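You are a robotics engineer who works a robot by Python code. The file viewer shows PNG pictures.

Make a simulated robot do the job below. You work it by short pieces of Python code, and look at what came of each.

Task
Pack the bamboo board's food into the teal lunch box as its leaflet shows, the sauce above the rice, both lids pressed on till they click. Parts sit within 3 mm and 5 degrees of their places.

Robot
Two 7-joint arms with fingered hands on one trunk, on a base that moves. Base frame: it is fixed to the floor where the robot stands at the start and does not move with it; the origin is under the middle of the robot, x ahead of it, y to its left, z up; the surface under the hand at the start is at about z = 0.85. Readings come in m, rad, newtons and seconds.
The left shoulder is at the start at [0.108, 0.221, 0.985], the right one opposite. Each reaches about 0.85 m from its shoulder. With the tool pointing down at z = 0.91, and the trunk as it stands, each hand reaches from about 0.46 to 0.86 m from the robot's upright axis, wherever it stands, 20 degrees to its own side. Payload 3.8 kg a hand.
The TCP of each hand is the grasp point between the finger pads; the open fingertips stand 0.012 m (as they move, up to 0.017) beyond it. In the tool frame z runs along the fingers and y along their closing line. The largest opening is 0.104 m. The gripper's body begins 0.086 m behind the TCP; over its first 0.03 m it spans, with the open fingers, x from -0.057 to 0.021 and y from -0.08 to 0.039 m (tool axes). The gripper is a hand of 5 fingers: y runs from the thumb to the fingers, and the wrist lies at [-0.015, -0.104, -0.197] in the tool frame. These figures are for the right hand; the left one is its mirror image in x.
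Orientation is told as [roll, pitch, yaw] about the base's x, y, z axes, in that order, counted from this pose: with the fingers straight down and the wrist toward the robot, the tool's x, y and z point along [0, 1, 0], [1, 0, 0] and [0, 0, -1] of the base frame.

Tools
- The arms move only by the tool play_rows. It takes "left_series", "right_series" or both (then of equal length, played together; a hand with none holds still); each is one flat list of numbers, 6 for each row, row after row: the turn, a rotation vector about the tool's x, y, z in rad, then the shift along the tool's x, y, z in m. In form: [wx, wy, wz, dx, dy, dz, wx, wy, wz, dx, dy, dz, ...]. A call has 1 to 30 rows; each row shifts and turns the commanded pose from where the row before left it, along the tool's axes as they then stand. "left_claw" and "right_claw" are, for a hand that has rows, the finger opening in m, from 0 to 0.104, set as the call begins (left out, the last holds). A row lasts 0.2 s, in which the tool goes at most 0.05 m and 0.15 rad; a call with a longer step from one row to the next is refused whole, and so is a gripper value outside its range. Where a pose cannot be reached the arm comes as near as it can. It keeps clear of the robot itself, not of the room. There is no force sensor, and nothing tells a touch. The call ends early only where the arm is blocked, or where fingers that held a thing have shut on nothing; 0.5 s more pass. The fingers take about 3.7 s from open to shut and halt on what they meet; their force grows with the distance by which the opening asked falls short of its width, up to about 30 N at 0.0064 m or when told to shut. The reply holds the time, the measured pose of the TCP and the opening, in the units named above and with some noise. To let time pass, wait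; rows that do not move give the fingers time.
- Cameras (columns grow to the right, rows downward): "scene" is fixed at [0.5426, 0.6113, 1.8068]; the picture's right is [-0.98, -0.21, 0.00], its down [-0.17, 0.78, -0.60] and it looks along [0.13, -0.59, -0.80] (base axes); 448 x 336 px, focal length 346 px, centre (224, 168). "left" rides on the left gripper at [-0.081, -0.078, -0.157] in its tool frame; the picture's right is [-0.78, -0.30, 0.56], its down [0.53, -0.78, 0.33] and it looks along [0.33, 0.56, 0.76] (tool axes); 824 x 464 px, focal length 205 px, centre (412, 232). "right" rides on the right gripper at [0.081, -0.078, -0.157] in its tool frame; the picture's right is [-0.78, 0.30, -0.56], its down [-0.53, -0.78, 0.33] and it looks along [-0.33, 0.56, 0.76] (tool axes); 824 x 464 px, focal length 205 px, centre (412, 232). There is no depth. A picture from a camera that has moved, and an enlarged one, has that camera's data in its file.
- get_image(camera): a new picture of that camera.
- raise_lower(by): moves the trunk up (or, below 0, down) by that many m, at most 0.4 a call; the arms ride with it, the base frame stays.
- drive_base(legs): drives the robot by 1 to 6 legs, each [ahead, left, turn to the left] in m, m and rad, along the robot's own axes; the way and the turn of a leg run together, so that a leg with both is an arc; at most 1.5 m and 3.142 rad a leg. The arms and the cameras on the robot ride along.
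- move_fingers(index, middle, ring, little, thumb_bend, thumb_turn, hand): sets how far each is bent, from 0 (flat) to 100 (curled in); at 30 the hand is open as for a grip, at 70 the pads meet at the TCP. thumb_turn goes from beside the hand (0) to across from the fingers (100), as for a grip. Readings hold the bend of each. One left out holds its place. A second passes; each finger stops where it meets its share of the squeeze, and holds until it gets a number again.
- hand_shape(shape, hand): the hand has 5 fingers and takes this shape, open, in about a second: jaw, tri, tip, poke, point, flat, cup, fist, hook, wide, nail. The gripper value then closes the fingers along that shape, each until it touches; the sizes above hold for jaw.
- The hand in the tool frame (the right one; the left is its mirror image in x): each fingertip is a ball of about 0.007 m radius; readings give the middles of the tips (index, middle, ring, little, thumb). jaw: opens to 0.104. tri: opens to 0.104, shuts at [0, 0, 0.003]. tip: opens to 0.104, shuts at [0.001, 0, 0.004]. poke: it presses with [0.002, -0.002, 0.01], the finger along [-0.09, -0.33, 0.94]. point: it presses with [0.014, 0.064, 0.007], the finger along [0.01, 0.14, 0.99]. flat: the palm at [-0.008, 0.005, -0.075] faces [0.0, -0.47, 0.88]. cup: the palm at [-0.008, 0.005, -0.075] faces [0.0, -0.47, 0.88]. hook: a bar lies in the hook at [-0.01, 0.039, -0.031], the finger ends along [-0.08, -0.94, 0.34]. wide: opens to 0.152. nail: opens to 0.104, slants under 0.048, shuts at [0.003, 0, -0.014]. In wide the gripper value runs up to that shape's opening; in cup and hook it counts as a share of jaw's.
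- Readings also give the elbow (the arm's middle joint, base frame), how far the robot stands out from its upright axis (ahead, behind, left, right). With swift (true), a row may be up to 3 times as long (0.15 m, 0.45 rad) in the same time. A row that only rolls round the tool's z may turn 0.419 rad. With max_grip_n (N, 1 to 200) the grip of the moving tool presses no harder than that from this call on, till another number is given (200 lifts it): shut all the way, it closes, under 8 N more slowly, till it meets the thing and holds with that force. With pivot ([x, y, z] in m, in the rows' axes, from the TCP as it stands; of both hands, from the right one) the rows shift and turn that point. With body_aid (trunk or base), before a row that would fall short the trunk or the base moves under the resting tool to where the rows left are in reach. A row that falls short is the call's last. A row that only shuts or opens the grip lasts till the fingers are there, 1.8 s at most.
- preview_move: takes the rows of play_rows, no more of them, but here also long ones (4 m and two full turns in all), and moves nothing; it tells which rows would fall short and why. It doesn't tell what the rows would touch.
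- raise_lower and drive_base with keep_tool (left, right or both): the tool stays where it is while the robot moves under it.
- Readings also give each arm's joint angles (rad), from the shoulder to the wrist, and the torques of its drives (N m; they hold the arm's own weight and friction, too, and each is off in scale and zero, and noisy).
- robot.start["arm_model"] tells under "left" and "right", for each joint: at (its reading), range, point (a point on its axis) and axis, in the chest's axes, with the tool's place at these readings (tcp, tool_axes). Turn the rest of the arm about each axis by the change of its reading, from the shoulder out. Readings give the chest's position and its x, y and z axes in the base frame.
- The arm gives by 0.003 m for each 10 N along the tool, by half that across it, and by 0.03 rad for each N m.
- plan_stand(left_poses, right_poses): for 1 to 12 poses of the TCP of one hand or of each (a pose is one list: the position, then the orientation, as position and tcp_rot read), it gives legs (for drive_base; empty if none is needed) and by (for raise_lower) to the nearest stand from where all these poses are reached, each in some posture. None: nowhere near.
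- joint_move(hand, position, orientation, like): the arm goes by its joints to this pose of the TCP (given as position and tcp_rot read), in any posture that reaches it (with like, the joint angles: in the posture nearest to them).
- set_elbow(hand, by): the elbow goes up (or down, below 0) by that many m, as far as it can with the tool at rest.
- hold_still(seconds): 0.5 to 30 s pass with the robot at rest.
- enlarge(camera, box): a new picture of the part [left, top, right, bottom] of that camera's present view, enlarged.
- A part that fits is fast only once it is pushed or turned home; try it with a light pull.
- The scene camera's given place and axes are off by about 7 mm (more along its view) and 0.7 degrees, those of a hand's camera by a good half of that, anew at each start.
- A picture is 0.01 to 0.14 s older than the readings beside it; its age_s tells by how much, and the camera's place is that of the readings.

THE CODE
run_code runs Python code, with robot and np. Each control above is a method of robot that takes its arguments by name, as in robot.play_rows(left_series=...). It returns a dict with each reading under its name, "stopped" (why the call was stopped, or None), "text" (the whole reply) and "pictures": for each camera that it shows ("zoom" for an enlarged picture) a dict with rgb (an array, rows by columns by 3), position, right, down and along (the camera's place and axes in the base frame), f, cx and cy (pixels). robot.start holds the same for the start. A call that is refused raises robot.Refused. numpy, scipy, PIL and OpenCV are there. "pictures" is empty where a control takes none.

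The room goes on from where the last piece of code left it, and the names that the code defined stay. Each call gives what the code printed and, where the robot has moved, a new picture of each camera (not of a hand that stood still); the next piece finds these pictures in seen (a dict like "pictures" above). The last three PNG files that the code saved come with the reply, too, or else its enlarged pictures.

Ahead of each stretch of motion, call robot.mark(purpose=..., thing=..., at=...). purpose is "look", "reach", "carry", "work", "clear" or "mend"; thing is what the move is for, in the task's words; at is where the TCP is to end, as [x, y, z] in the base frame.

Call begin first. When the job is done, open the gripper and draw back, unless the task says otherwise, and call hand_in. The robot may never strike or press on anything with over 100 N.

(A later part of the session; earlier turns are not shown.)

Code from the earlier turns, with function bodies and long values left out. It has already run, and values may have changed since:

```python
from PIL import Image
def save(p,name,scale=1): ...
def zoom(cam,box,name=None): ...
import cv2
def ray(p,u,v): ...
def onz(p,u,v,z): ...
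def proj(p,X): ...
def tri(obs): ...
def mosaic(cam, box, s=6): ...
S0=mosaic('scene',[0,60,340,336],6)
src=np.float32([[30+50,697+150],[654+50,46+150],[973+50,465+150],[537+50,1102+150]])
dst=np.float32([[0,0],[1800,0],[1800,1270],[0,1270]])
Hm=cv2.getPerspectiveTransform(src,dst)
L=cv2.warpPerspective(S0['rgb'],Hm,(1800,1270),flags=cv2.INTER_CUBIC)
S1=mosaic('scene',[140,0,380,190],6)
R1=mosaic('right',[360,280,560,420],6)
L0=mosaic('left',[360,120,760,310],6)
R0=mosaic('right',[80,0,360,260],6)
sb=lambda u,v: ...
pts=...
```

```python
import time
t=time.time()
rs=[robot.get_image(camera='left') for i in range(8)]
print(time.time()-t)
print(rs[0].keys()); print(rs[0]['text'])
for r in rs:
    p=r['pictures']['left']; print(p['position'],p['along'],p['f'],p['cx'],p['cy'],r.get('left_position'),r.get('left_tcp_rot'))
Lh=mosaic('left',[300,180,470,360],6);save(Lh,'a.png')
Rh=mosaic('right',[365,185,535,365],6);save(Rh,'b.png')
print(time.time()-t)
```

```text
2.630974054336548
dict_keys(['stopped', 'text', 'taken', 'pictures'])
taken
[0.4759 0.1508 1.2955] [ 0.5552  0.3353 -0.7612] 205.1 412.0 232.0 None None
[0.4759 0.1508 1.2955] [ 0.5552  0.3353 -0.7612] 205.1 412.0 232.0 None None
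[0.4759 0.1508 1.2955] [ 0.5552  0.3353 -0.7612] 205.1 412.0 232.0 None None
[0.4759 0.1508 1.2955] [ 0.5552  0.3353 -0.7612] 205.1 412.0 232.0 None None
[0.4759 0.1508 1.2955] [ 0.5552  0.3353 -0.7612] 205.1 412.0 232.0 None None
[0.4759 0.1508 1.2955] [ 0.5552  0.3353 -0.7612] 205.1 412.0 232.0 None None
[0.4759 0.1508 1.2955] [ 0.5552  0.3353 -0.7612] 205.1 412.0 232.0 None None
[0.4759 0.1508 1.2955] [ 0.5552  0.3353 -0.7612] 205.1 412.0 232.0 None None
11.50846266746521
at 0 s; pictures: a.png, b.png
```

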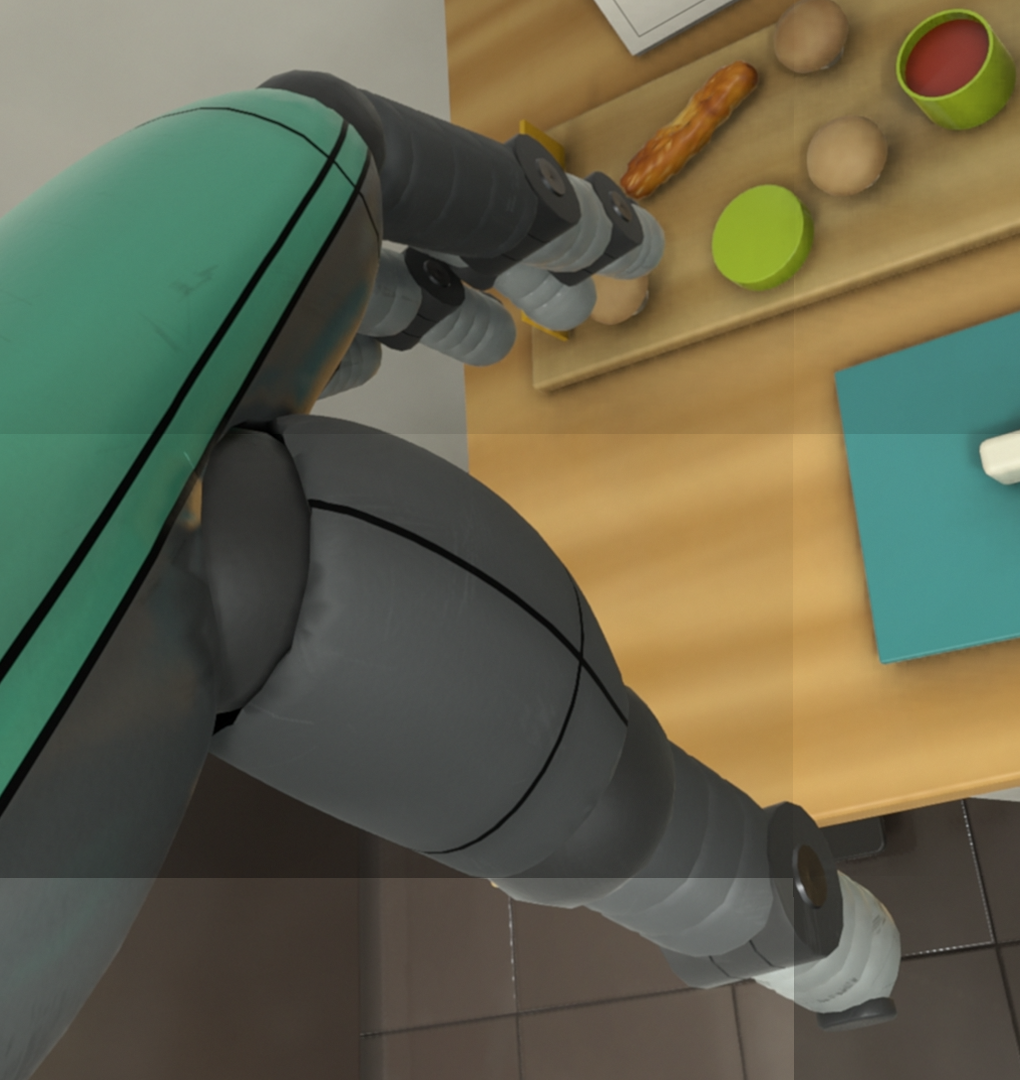

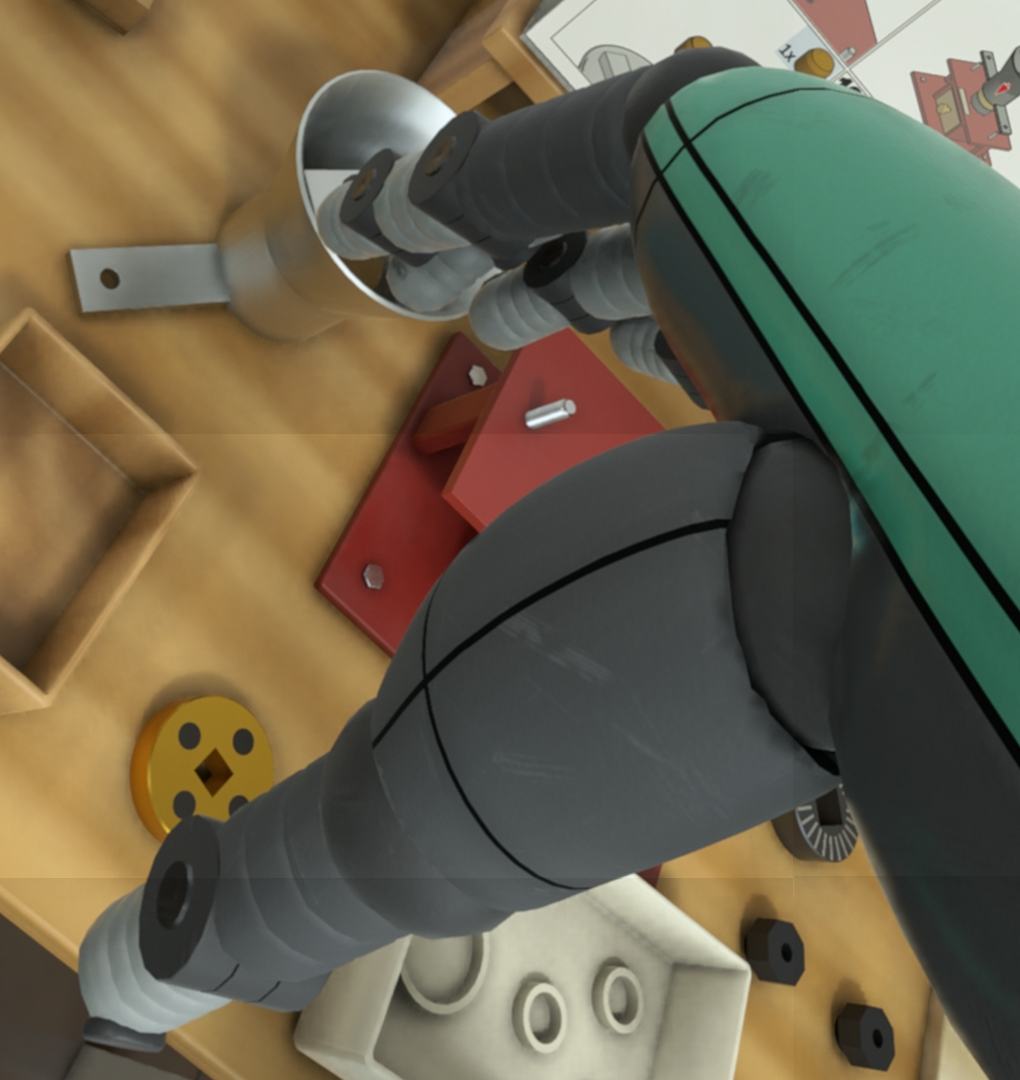

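```python
from scipy.spatial.transform import Rotation as Rot
from scipy.optimize import least_squares
R00=np.array([[0,1,0],[1,0,0],[0,0,-1.]]).T
def rpy2R(r): return Rot.from_euler('xyz',r).as_matrix()@R00
def R2rpy(R): return Rot.from_matrix(R@R00.T).as_euler('xyz')
last=robot.start
views={}
def mosaic(cam,box,s=6):
    W,H=(448,336) if cam=='scene' else (824,464)
    tw,th=int(np.ceil(W/s)),int(np.ceil(H/s))
    l,t,r,b=[int(round(x)) for x in box]
    l=max(l,0);t=max(t,0);r=min(r,W);b=min(b,H)
    out=np.zeros((int((b-t)*s),int((r-l)*s),3),np.uint8)
    base=robot.get_image(camera=cam)['pictures'][cam]
    P={k:v for k,v in base.items() if k!='rgb'}
    P['f']=base['f']*s;P['cx']=(base['cx']-l)*s;P['cy']=(base['cy']-t)*s
    nx=max(1,int(np.ceil((r-l-tw)/(tw-3)))+1);ny=max(1,int(np.ceil((b-t-th)/(th-3)))+1)
    for i in range(nx):
        for j in range(ny):
            x0=min(max(l+i*(tw-3),0),W-tw);y0=min(max(t+j*(th-3),0),H-th)
            bx=[x0,y0,x0+tw,y0+th]
            z=robot.enlarge(camera=cam,box=bx)['pictures']['zoom']
            k=P['f']/z['f']
            im=z['rgb'].astype(np.float32)
            g=base['rgb'][y0:y0+th,x0:x0+tw].reshape(-1,3).mean(0)/im.reshape(-1,3).mean(0)
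            im=np.clip(im*g,0,255).astype(np.uint8)
            M=np.array([[k,0,P['cx']-k*z['cx']+0.5*k-0.5],[0,k,P['cy']-k*z['cy']+0.5*k-0.5]])
            w=cv2.warpAffine(im,M,(out.shape[1],out.shape[0]),flags=cv2.INTER_CUBIC)
            m=cv2.warpAffine(np.ones(im.shape[:2],np.uint8)*255,M,(out.shape[1],out.shape[0]))
            m=cv2.erode(m,np.ones((5,5),np.uint8))>250
            out[m]=w[m]
    P['rgb']=out;P['cam']=cam;P['base']=base
    P['state']={k:v for k,v in last.items() if k not in('pictures','text','arm_model')}
    return P
t=time.time()
views['S0']=mosaic('scene',[0,0,400,336])
views['L0']=mosaic('left',[320,0,824,464])
views['R0']=mosaic('right',[0,0,660,464])
print(time.time()-t)
save(views['S0'],'a.png',0.6);save(views['L0'],'b.png',0.5);save(views['R0'],'c.png',0.45)
```

```text
58.04798197746277
at 0 s; pictures: a.png, b.png, c.png
```

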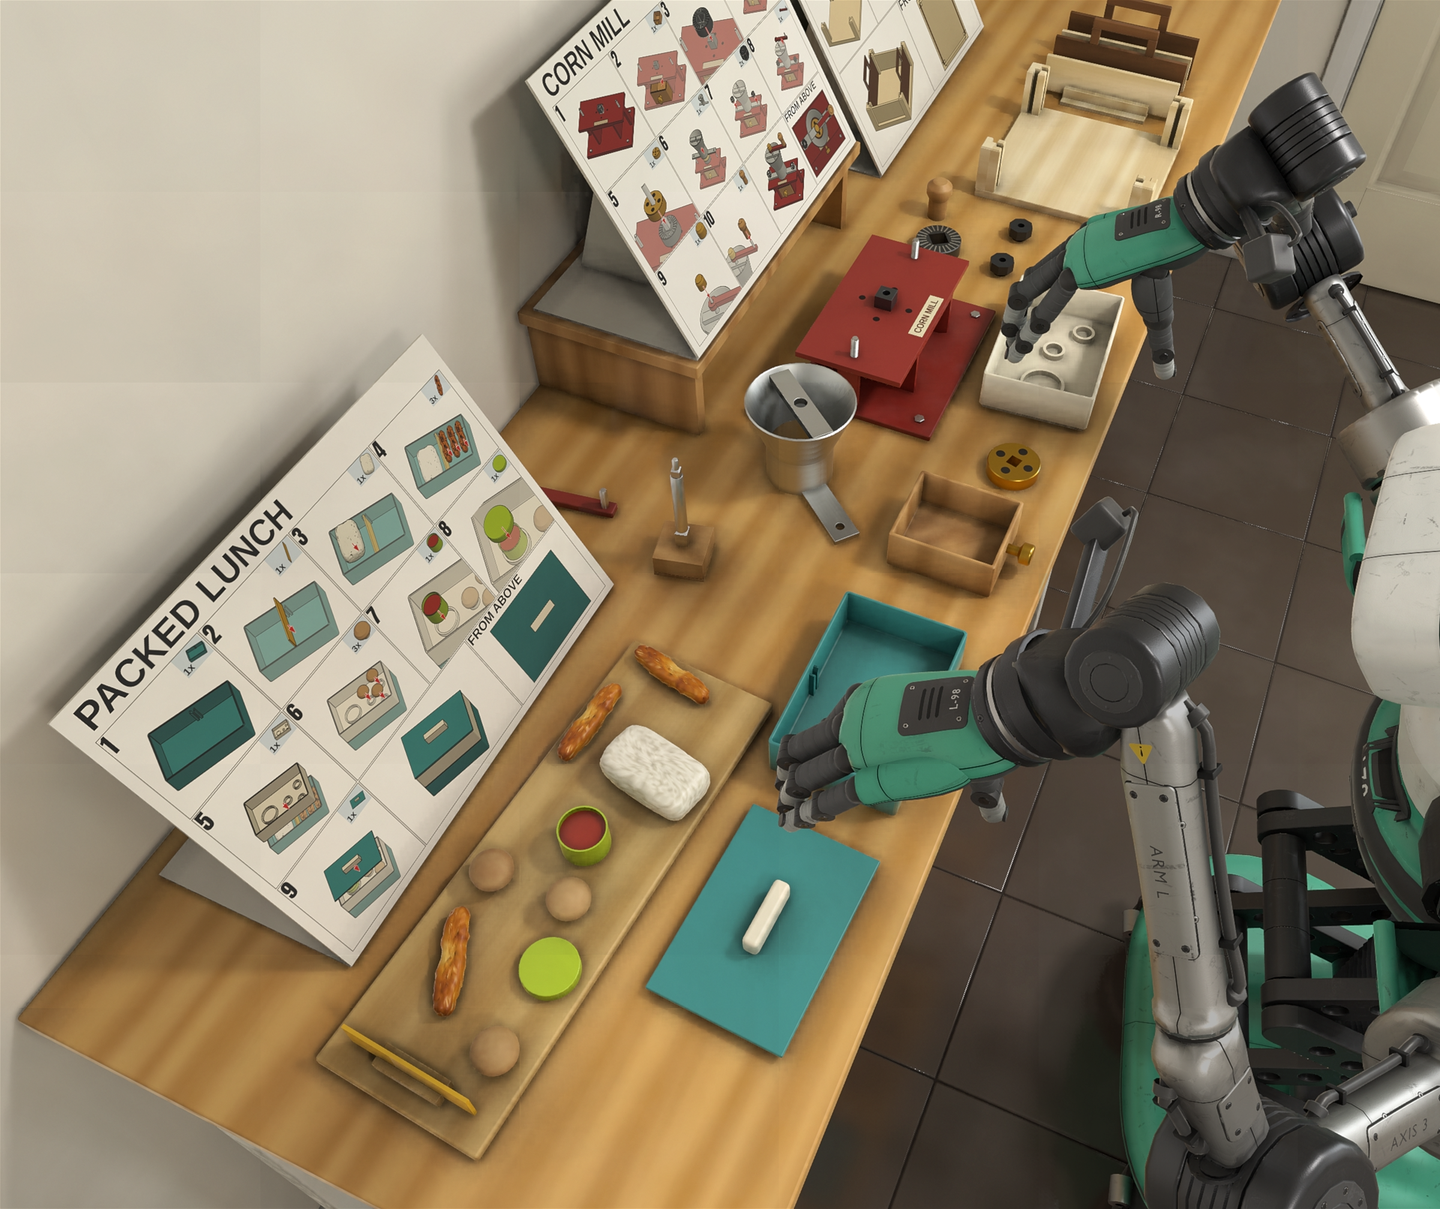

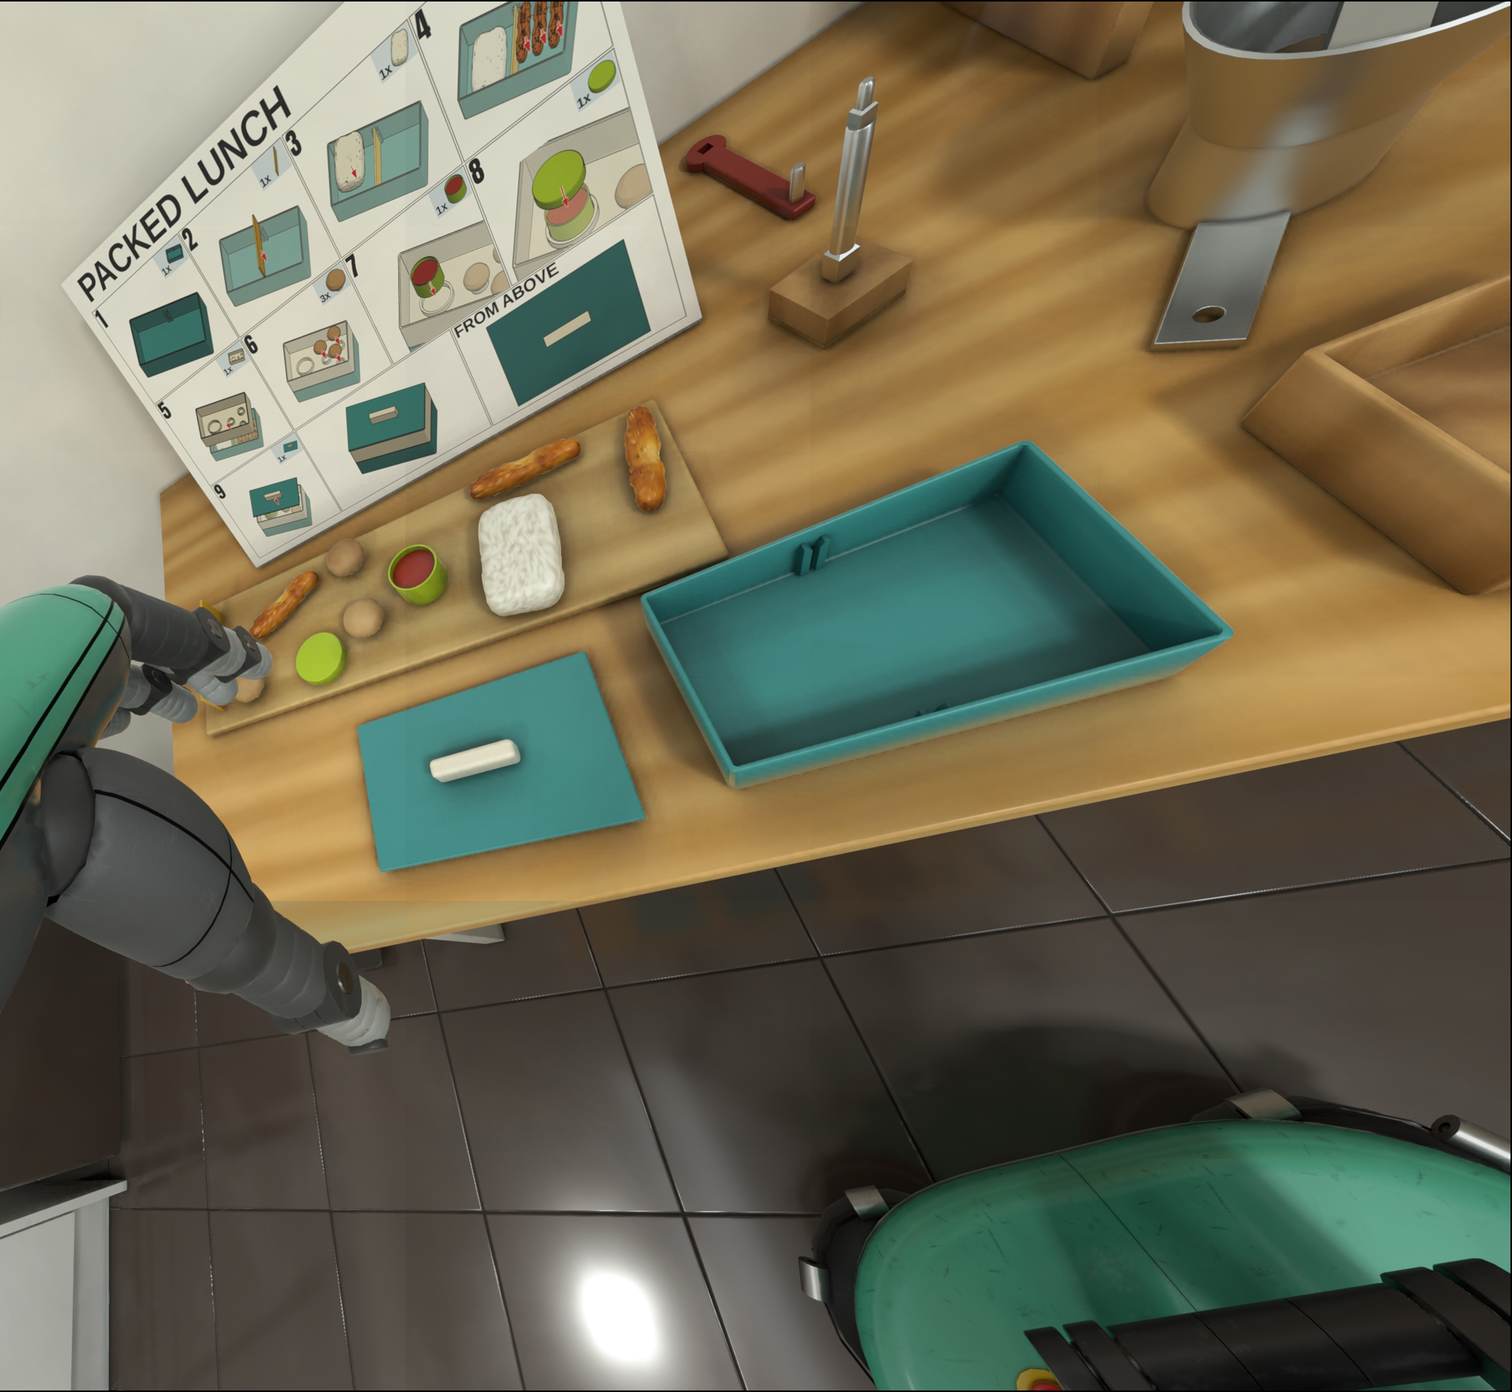

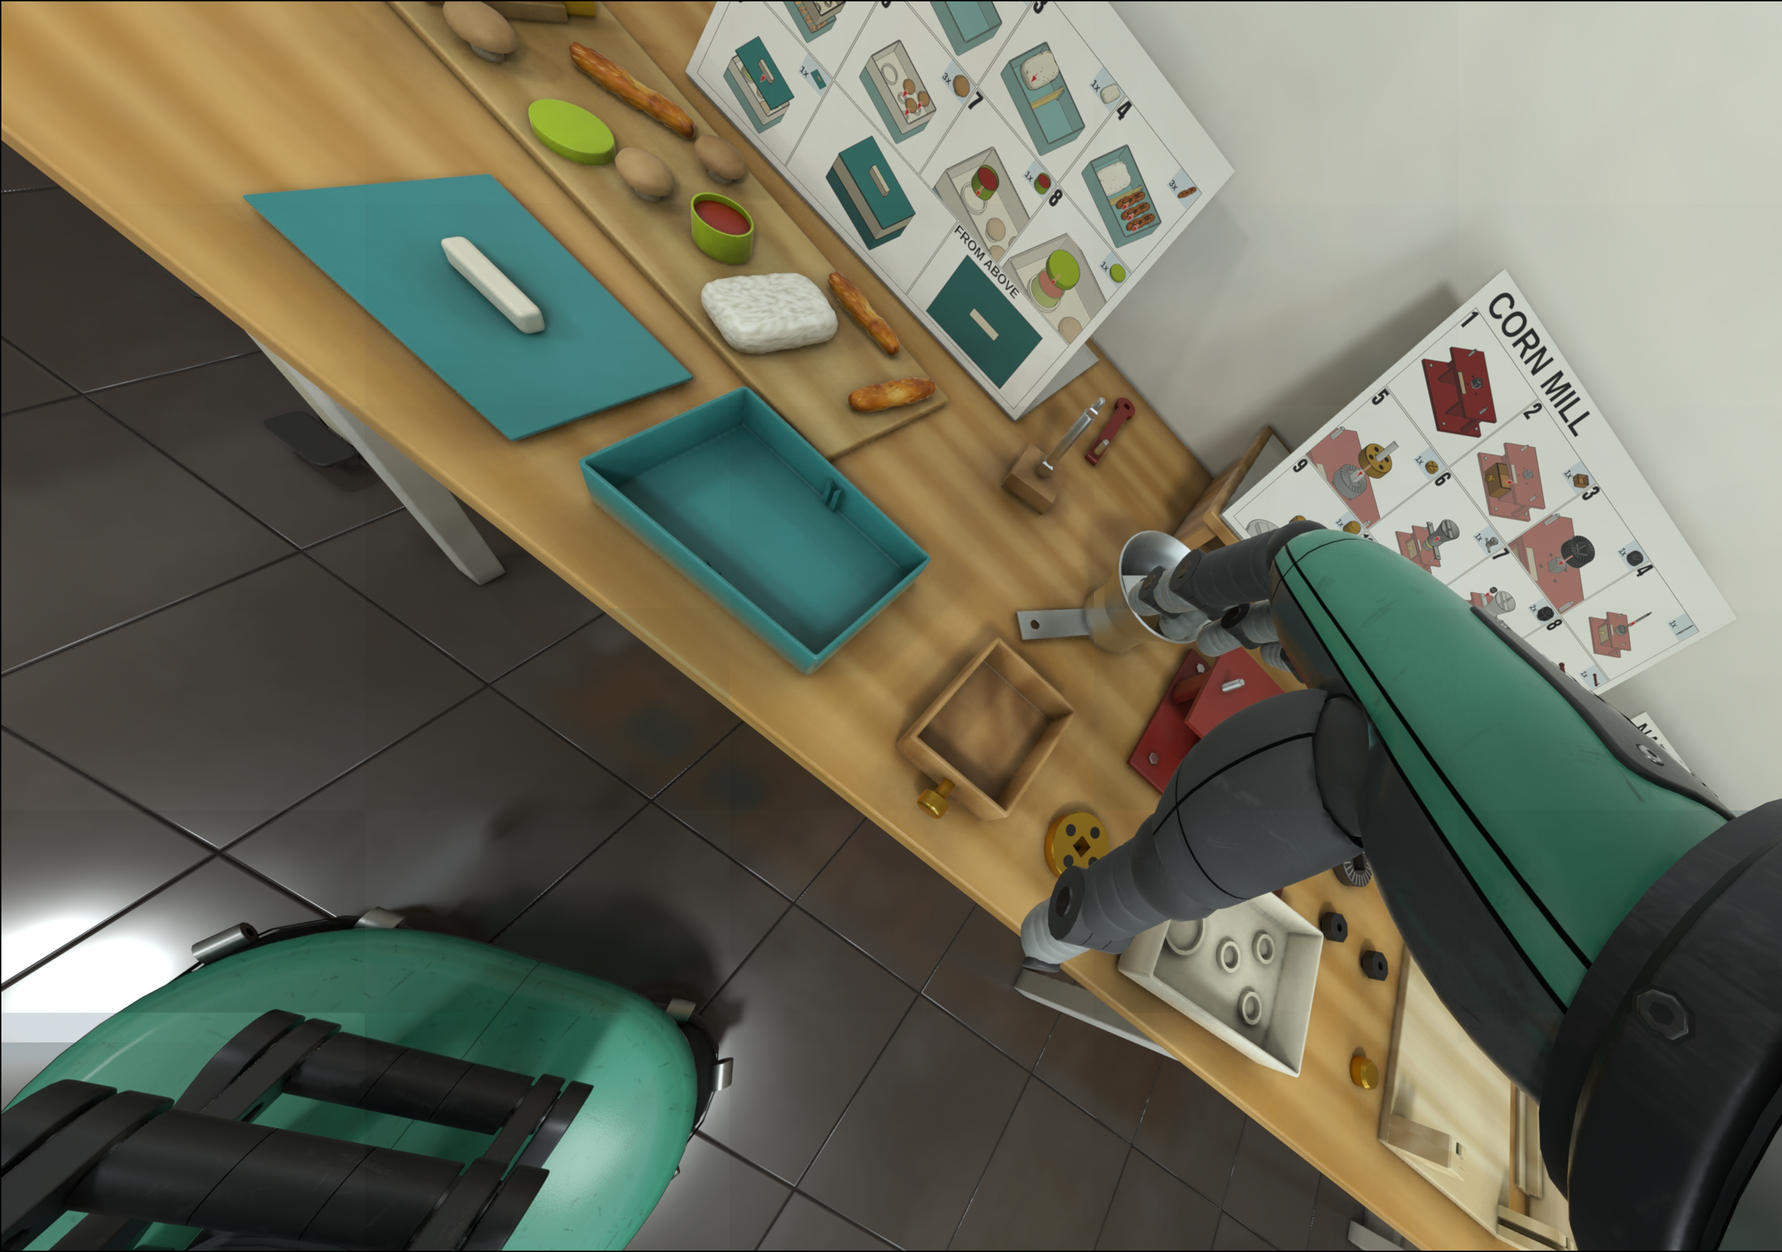

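```python
obs={}  # name -> {view:(u,v,sigma)}
def add(n,vw,u,v,s=2.0): obs.setdefault(n,{})[vw]=(float(u),float(v),s)
for k,o in pts.items():
    for P,u,v in o:
        s=4.0 if k.startswith(('brd','cup','lfB')) else 2.5
        if P is S0: add(k,'S0',u,v+360,s)
        elif P is L0: add(k,'L0',u+240,v+720,s)
        else: add(k,'R0',u+480,v,s)
sc={'S0':0.6,'L0':0.5,'R0':0.45}
def adds(n,s=3.5,**kw):
    for vw,(u,v) in kw.items(): add(n,vw,u/sc[vw],v/sc[vw],s)
adds('hole',S0=(840,526),L0=(1208,314),R0=(1035,624.5))
adds('spin',S0=(675,459),L0=(867,79),R0=(1101.5,400))
adds('gold',S0=(1014.5,461.5),R0=(1082,846))
adds('bolt',S0=(919.5,418),R0=(1154,759))
adds('nutA',S0=(1001.5,260),R0=(1339.5,928))
adds('nutB',S0=(1020.5,225.5),R0=(1380.5,966.5))
adds('cmTL',S0=(526,79),R0=(1506,269))
adds('trNR',S0=(1124.5,295.5),R0=(1298.5,1077))
adds('trNL',S0=(1093,397.5),R0=(1151,979))
fl={'S0':[(1003,892),(936,1072),(1152,492),(1184,397),(1213,308),(1306,540),(1331,437),(1276,662)],
'L0':[(1111,913),(821,957),(604,989),(439,1012),(684,1213),(483,1211),(329,1210)],
'R0':[(82,393),(301,549),(488,684),(652,799),(794,902),(920,992),(1033,1072),(217,850),(794,1187)]}
for vw in fl:
    for u,v in fl[vw]: print(vw,u,v,onz(views[vw],u/sc[vw],v/sc[vw],0))
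# leaflet reference
srcS=src+np.float32([0,360])
Href=cv2.getPerspectiveTransform(dst/2,srcS)   # ref (900x635) -> S0 px
def warpref(rgb,H,size=(900,635)):
    T=np.array([[1,0,.5],[0,1,.5],[0,0,1.]]);M=np.linalg.inv(T)@H@T
    return cv2.warpPerspective(rgb,M,size,flags=cv2.INTER_LINEAR|cv2.WARP_INVERSE_MAP)
gray=lambda im:cv2.GaussianBlur(cv2.cvtColor(im,cv2.COLOR_RGB2GRAY).astype(np.float32),(0,0),1.2)
REF=gray(warpref(views['S0']['rgb'],Href))
LP=[(50,40),(240,45),(450,45),(665,85),(850,85),(35,265),(235,262),(450,262),(665,262),(855,262),(35,450),(235,445),(580,450),(830,467),(610,600),(310,570),(825,600)]
def hp(H,p):
    q=H@np.array([p[0],p[1],1.]);return q[:2]/q[2]
def match_leaf(vw,H,search=25,it=2,verbose=True):
    for k in range(it):
        Wr=warpref(views[vw]['rgb'],H);W=gray(Wr);good=[]
        pad=80;Wp=np.pad(W,pad);Rp=np.pad(REF,pad)
        for i,(x,y) in enumerate(LP):
            h=28;s=search if k==0 else 6
            T=Rp[y+pad-h:y+pad+h,x+pad-h:x+pad+h];I=Wp[y+pad-h-s:y+pad+h+s,x+pad-h-s:x+pad+h+s]
            c=cv2.matchTemplate(I,T,cv2.TM_CCOEFF_NORMED);_,m,_,(a,b)=cv2.minMaxLoc(c)
            if m<(0.6 if k==0 else 0.8) or a in(0,2*s) or b in (0,2*s): continue
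            dx=0.5*(c[b,a-1]-c[b,a+1])/(c[b,a-1]-2*m+c[b,a+1]);dy=0.5*(c[b-1,a]-c[b+1,a])/(c[b-1,a]-2*m+c[b+1,a])
            good.append((i,hp(H,(x+a-s+dx,y+b-s+dy)),m))
        if len(good)>=5:
            H2,inl=cv2.findHomography(np.float32([LP[g[0]] for g in good]),np.float32([g[1] for g in good]),cv2.RANSAC,3.0)
            if H2 is not None: H=H2;good=[g for g,q in zip(good,inl.ravel()) if q]
    for i,p,m in good: add('lf%d'%i,vw,p[0],p[1],1.0)
    if verbose: print(vw,'leaflet pts',len(good),'rms',np.sqrt(np.mean([np.sum((hp(H,LP[g[0]])-g[1])**2) for g in good])) if good else None)
    return H
for i,p in enumerate(LP): q=hp(Href,p);add('lf%d'%i,'S0',q[0],q[1],1.0)
HL=cv2.getPerspectiveTransform(np.float32([[0,0],[0,635],[900,635],[665,65]]),np.float32([[61,287],[257,566],[702,319],[410,15]])*2)
HR=cv2.getPerspectiveTransform(np.float32([[900,0],[0,635],[900,635],[450,250]]),np.float32([[1235,171],[685,71],[1015,418],[978,90]])/0.45)
HL=match_leaf('L0',HL);HR=match_leaf('R0',HR)
```

```text
S0 1003 892 [ 0.4135 -0.2459  0.    ]
S0 936 1072 [0.4751 0.0459 0.    ]
S0 1152 492 [ 0.2243 -1.1406  0.    ]
S0 1184 397 [ 0.1708 -1.4249  0.    ]
S0 1213 308 [ 0.1159 -1.7274  0.    ]
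S0 1306 540 [-0.0667 -1.0771  0.    ]
S0 1331 437 [-0.1243 -1.3685  0.    ]
S0 1276 662 [-0.0069 -0.7775  0.    ]
L0 1111 913 [ 0.38   -0.2678  0.    ]
L0 821 957 [0.4416 0.0352 0.    ]
L0 604 989 [0.5048 0.3391 0.    ]
L0 439 1012 [0.569  0.6368 0.    ]
L0 684 1213 [0.2053 0.3998 0.    ]
L0 483 1211 [0.2699 0.7028 0.    ]
L0 329 1210 [0.3333 1.0045 0.    ]
R0 82 393 [0.6469 0.9548 0.    ]
R0 301 549 [0.5822 0.6516 0.    ]
R0 488 684 [0.5155 0.348  0.    ]
R0 652 799 [0.4529 0.0449 0.    ]
R0 794 902 [ 0.3858 -0.2584  0.    ]
R0 920 992 [ 0.3207 -0.5615  0.    ]
R0 1033 1072 [ 0.2562 -0.8665 -0.    ]
R0 217 850 [0.214  0.4149 0.    ]
R0 794 1187 [ 0.0182 -0.4929  0.    ]
L0 leaflet pts 16 rms 0.3917097922823393
R0 leaflet pts 11 rms 0.13129369549770487
at 0 s; pictures: none, as the robot has not moved
```

```python
from scipy.sparse import lil_matrix
floorobs=[]
g0=np.array([0.445,0.04,np.radians(-12),0.307])
def gridpt(g,i,j):
    c,s=np.cos(g[2]),np.sin(g[2]);return np.array([g[0]+g[3]*(c*i-s*j),g[1]+g[3]*(s*i+c*j),0])
for vw in fl:
    for u,v in fl[vw]:
        if vw=='S0' and (u,v) in[(1152,492),(1184,397)]: continue
        X=onz(views[vw],u/sc[vw],v/sc[vw],0);d=X[:2]-g0[:2];c,s=np.cos(g0[2]),np.sin(g0[2])
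        floorobs.append((vw,round((c*d[0]+s*d[1])/g0[3]),round((-s*d[0]+c*d[1])/g0[3]),u/sc[vw],v/sc[vw]))
CAMS=['scene','left','right']
cal={c:np.zeros(9) for c in CAMS}; vcal={}
def camR(P):
    R=np.stack([P['right'],P['down'],P['along']],1);U,_,Vt=np.linalg.svd(R);return U@Vt
def corr(P,c=None,v=None):
    if c is None: c=cal[P['cam']]
    if v is None: v=vcal.get(P.get('name'),np.zeros(6))
    if '_R' not in P: P['_R']=camR(P)
    R0_=P['_R'];R=R0_@Rot.from_rotvec(c[:3]+v[:3]).as_matrix()
    Q=dict(P);Q['position']=np.array(P['position'])+R0_@(c[3:6]+v[3:6]);Q['right'],Q['down'],Q['along']=R.T
    Q['f']=P['f']*(1+c[6]);Q['cx']=P['cx']+c[7]*P['f'];Q['cy']=P['cy']+c[8]*P['f'];return Q
for k in views: views[k]['name']=k
V=lambda n:corr(views[n])
zgroups=[['lidFR','lidNR','lidNL','lidFL'],['boxFR','boxNR','boxNL','boxFL'],['brdFR','brdNR','brdNL'],['trNR','trNL'],['nutA','nutB']]
known=[]  # (view, X, u,v,sigma)
PT={}
def BA(sf=0.02,spp=1e-5,verbose=True,extra=None):
    global g0
    names=[n for n in obs if len(obs[n])>=2];vn=list(views)
    x0=np.concatenate([cal[c] for c in CAMS]+[vcal.get(v,np.zeros(6)) for v in vn]+[g0]+[PT[n] if n in PT else tri([(V(v),o[0],o[1]) for v,o in obs[n].items()])[0] for n in names])
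    iv=27;ig=iv+6*len(vn);ip=ig+4;idx={n:i for i,n in enumerate(names)}
    per={v:([idx[n] for n in names if v in obs[n]],np.array([obs[n][v] for n in names if v in obs[n]])) for v in vn}
    def res(x,show=False):
        r=[];X=x[ip:].reshape(-1,3)
        for i,c in enumerate(CAMS):
            sg=np.array([.012]*3+[.007,.007,.012,sf,spp,spp]) if c=='scene' else np.array([.007]*3+[.004]*3+[sf,spp,spp])
            r.append(x[9*i:9*i+9]/sg)
        for k,v in enumerate(vn):
            P=views[v];i=CAMS.index(P['cam']);dv=x[iv+6*k:iv+6*k+6]
            r.append(dv/(np.array([1e-5]*6) if i==0 else np.array([.001]*3+[.0006]*3)))
            Q=corr(P,x[9*i:9*i+9],dv);ii,o=per[v]
            if len(ii):
                e=proj(Q,X[ii])-o[:,:2];r.append((e/o[:,2:3]).ravel())
                if show: print(v,'rms',np.sqrt((e**2).mean()).round(2),[(names[a],b.round(1)) for a,b,s in zip(ii,e,o[:,2]) if np.abs(b).max()>2.5*s])
            for w,a,b,u,vv in floorobs:
                if w==v:
                    e=proj(Q,gridpt(x[ig:ig+4],a,b))-[u,vv];r.append(e/3.0)
                    if show and np.abs(e).max()>7: print(' floor',a,b,e)
            for w,Xk,u,vv,s in known:
                if w==v:
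                    e=proj(Q,Xk)-[u,vv];r.append(e/s)
                    if show: print(' known',e.round(1))
        for g in zgroups:
            z=np.array([X[idx[n],2] for n in g if n in idx])
            if len(z)>1: r.append((z-z.mean())/0.0005)
        if extra: r.append(np.array(extra({n:X[idx[n]] for n in names})))
        return np.concatenate(r)
    s=least_squares(res,x0,loss='soft_l1',f_scale=2.0,x_scale=0.01,max_nfev=30)
    x=s.x;sd=np.sqrt(np.diag(np.linalg.inv(s.jac.T@s.jac)))
    for i,c in enumerate(CAMS):
        cal[c]=x[9*i:9*i+9].copy()
        if verbose: print(c,cal[c],'\n   sd',sd[9*i:9*i+9])
    for k,v in enumerate(vn): vcal[v]=x[iv+6*k:iv+6*k+6].copy()
    g0=x[ig:ig+4].copy()
    for n in names: PT[n]=x[ip+3*idx[n]:ip+3*idx[n]+3].copy()
    if verbose: print('cost',s.cost,'n',len(s.fun),'grid',g0);res(x,True)
    return {n:sd[ip+3*idx[n]:ip+3*idx[n]+3] for n in names}
for sf in (1e-5,0.02):
    sd=BA(sf)
    for n in PT:
        if not n.startswith('lf'): print(n,PT[n],sd[n])
```

```text
scene [ 0.004   0.0149  0.0018  0.0003 -0.004  -0.0124 -0.     -0.      0.    ] 
   sd [0.0023 0.0037 0.0043 0.0039 0.0032 0.0057 0.     0.     0.    ]
left [ 0.0039 -0.0041  0.0007 -0.0023  0.0017 -0.0012 -0.     -0.      0.    ] 
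   sd [0.004  0.0027 0.0038 0.0031 0.0028 0.0029 0.     0.     0.    ]
right [-0.0016 -0.0017 -0.0043 -0.0004  0.0014  0.0056  0.      0.     -0.    ] 
   sd [0.0035 0.0034 0.0038 0.0029 0.0029 0.0032 0.     0.     0.    ]
cost 18.037227017984787 n 310 grid [ 0.4478  0.0404 -0.2098  0.3088]
S0 rms 0.9 []
 floor 0 0 [0.948  7.2644]
L0 rms 0.7 []
R0 rms 0.77 []
lidFR [0.6785 0.1137 0.8549] [0.0036 0.0032 0.0031]
lidNR [0.5627 0.1446 0.8549] [0.0034 0.0031 0.0031]
lidNL [0.6096 0.3199 0.8549] [0.0036 0.0035 0.0031]
lidFL [0.726  0.2886 0.855 ] [0.0038 0.0036 0.0031]
boxFR [ 0.6369 -0.1056  0.8919] [0.0036 0.0032 0.0032]
boxNR [ 0.5199 -0.0811  0.8918] [0.0034 0.0031 0.0031]
boxFL [0.6742 0.0715 0.8919] [0.0035 0.0032 0.0031]
boxNL [0.5574 0.0961 0.8917] [0.0033 0.0031 0.0032]
brdFR [ 0.8268 -0.0329  0.8562] [0.0043 0.0036 0.0038]
brdNR [0.6857 0.0095 0.8562] [0.0038 0.0034 0.0038]
brdNL [0.8116 0.4343 0.8562] [0.0043 0.0043 0.0038]
cup [0.8077 0.1801 0.8847] [0.0041 0.0036 0.0036]
cuplid [0.8021 0.2917 0.8655] [0.0041 0.0039 0.0035]
hole [ 0.6634 -0.2182  0.8524] [0.004  0.0039 0.0041]
spin [ 0.8088 -0.147   0.9915] [0.0042 0.0037 0.0036]
gold [ 0.4979 -0.3378  0.8628] [0.0042 0.0052 0.0066]
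bolt [ 0.6062 -0.3879  0.8564] [0.0047 0.0055 0.0063]
nutA [ 0.5466 -0.6809  0.8603] [0.0054 0.0107 0.008 ]
nutB [ 0.5306 -0.7561  0.8603] [0.0055 0.0118 0.008 ]
cmTL [ 0.9811 -0.3489  1.2278] [0.0052 0.0047 0.0039]
trNR [ 0.4009 -0.6075  0.8853] [0.0047 0.0116 0.0091]
trNL [ 0.4258 -0.4242  0.8852] [0.0042 0.0081 0.0091]
scene [ 0.0039  0.0139  0.002   0.0014 -0.0046 -0.0085 -0.0031 -0.      0.    ] 
   sd [0.0024 0.004  0.0044 0.0042 0.0033 0.0089 0.0056 0.     0.    ]
left [ 0.0045 -0.0044  0.0006 -0.0023  0.0017 -0.001  -0.0007 -0.      0.    ] 
   sd [0.0042 0.0028 0.0039 0.0031 0.0028 0.003  0.0027 0.     0.    ]
right [-0.0017 -0.0015 -0.0042 -0.0003  0.0009  0.0047  0.0014  0.     -0.    ] 
   sd [0.0035 0.0035 0.0038 0.003  0.003  0.0034 0.0034 0.     0.    ]
cost 16.2081528393566 n 310 grid [ 0.4485  0.0402 -0.2099  0.3088]
S0 rms 0.58 []
L0 rms 0.69 []
R0 rms 0.74 []
lidFR [0.6785 0.1136 0.8558] [0.0036 0.0033 0.0034]
lidNR [0.5628 0.1445 0.8559] [0.0034 0.0031 0.0034]
lidNL [0.6097 0.3196 0.8559] [0.0036 0.0036 0.0034]
lidFL [0.726  0.2883 0.856 ] [0.0038 0.0036 0.0034]
boxFR [ 0.637  -0.1054  0.8925] [0.0036 0.0033 0.0034]
boxNR [ 0.5202 -0.0808  0.8924] [0.0034 0.0031 0.0034]
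boxFL [0.6743 0.0715 0.8926] [0.0036 0.0032 0.0034]
boxNL [0.5576 0.0962 0.8924] [0.0033 0.0031 0.0034]
brdFR [ 0.8268 -0.0329  0.857 ] [0.0044 0.0037 0.004 ]
brdNR [0.6857 0.0095 0.857 ] [0.0038 0.0035 0.004 ]
brdNL [0.8115 0.4337 0.857 ] [0.0044 0.0043 0.004 ]
cup [0.8077 0.1799 0.8855] [0.0041 0.0037 0.0038]
cuplid [0.802  0.2914 0.8664] [0.0041 0.0039 0.0038]
hole [ 0.6637 -0.2181  0.8528] [0.004  0.004  0.0042]
spin [ 0.8088 -0.1468  0.992 ] [0.0042 0.0038 0.0037]
gold [ 0.4982 -0.3377  0.8631] [0.0042 0.0053 0.0066]
bolt [ 0.6065 -0.3878  0.8568] [0.0047 0.0057 0.0063]
nutA [ 0.5471 -0.6814  0.8603] [0.0054 0.0107 0.008 ]
nutB [ 0.531  -0.7566  0.8603] [0.0056 0.0118 0.008 ]
cmTL [ 0.9808 -0.3485  1.2284] [0.0052 0.0048 0.0039]
trNR [ 0.401  -0.5938  0.8967] [0.0047 0.0105 0.0081]
trNL [ 0.4248 -0.4153  0.8967] [0.0042 0.0075 0.0081]
at 0 s; pictures: none, as the robot has not moved
```

```python
sd=BA(1e-5,verbose=False)
from PIL import ImageDraw
def ortho(P,xr,yr,z,res=0.0005,grid=0.05,name=None):
    xs=np.arange(xr[1],xr[0],-res)-res/2;ys=np.arange(yr[1],yr[0],-res)-res/2
    G=np.stack(np.broadcast_arrays(xs[:,None],ys[None,:],z),-1)
    uv=proj(P,G).astype(np.float32)-0.5
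    im=Image.fromarray(cv2.remap(P['rgb'],uv[...,0],uv[...,1],cv2.INTER_CUBIC));d=ImageDraw.Draw(im,'RGBA')
    if grid:
        for x in np.arange(np.ceil(xr[0]/grid)*grid,xr[1],grid):
            r=(xr[1]-x)/res;d.line([(0,r),(im.width,r)],fill=(255,255,255,70));d.text((2,r),'%.3f'%x,fill='yellow')
        for y in np.arange(np.ceil(yr[0]/grid)*grid,yr[1],grid):
            c=(yr[1]-y)/res;d.line([(c,0),(c,im.height)],fill=(255,255,255,70));d.text((c+2,2),'%.3f'%y,fill='yellow')
    if name: im.save(name)
    return im
ortho(V('S0'),(0.35,1.2),(-0.7,0.6),0.862,0.0007,name='a.png')
def crop(P,box,k=1,name=None,marks=(),lines=(),tick=None):
    l,t,r,b=[int(round(x)) for x in box]
    im=Image.fromarray(P['rgb']).crop((l,t,r,b)).resize((int((r-l)*k),int((b-t)*k)),Image.BICUBIC);d=ImageDraw.Draw(im,'RGBA')
    for X in marks:
        u,v=(proj(P,X)-[l,t])*k;d.line([(u-6,v),(u+6,v)],fill='red');d.line([(u,v-6),(u,v+6)],fill='red')
    for Ls in lines:
        q=(proj(P,np.array(Ls))-[l,t])*k;d.line([tuple(a) for a in q],fill=(255,0,255,200))
    if tick:
        for u in range(int(np.ceil(l/tick))*tick,r,tick): d.line([((u-l)*k,0),((u-l)*k,8)],fill='yellow');d.text(((u-l)*k+2,8),str(u),fill='yellow')
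        for v in range(int(np.ceil(t/tick))*tick,b,tick): d.line([(0,(v-t)*k),(8,(v-t)*k)],fill='yellow');d.text((10,(v-t)*k-5),str(v),fill='yellow')
    if name: im.save(name)
    return im
crop(V('S0'),(500,1650,900,1960),4,'b.png',tick=50)
crop(V('R0'),(950,0,1750,620),2,'c.png',tick=50)
```

```text
at 0 s; pictures: a.png, b.png, c.png
```

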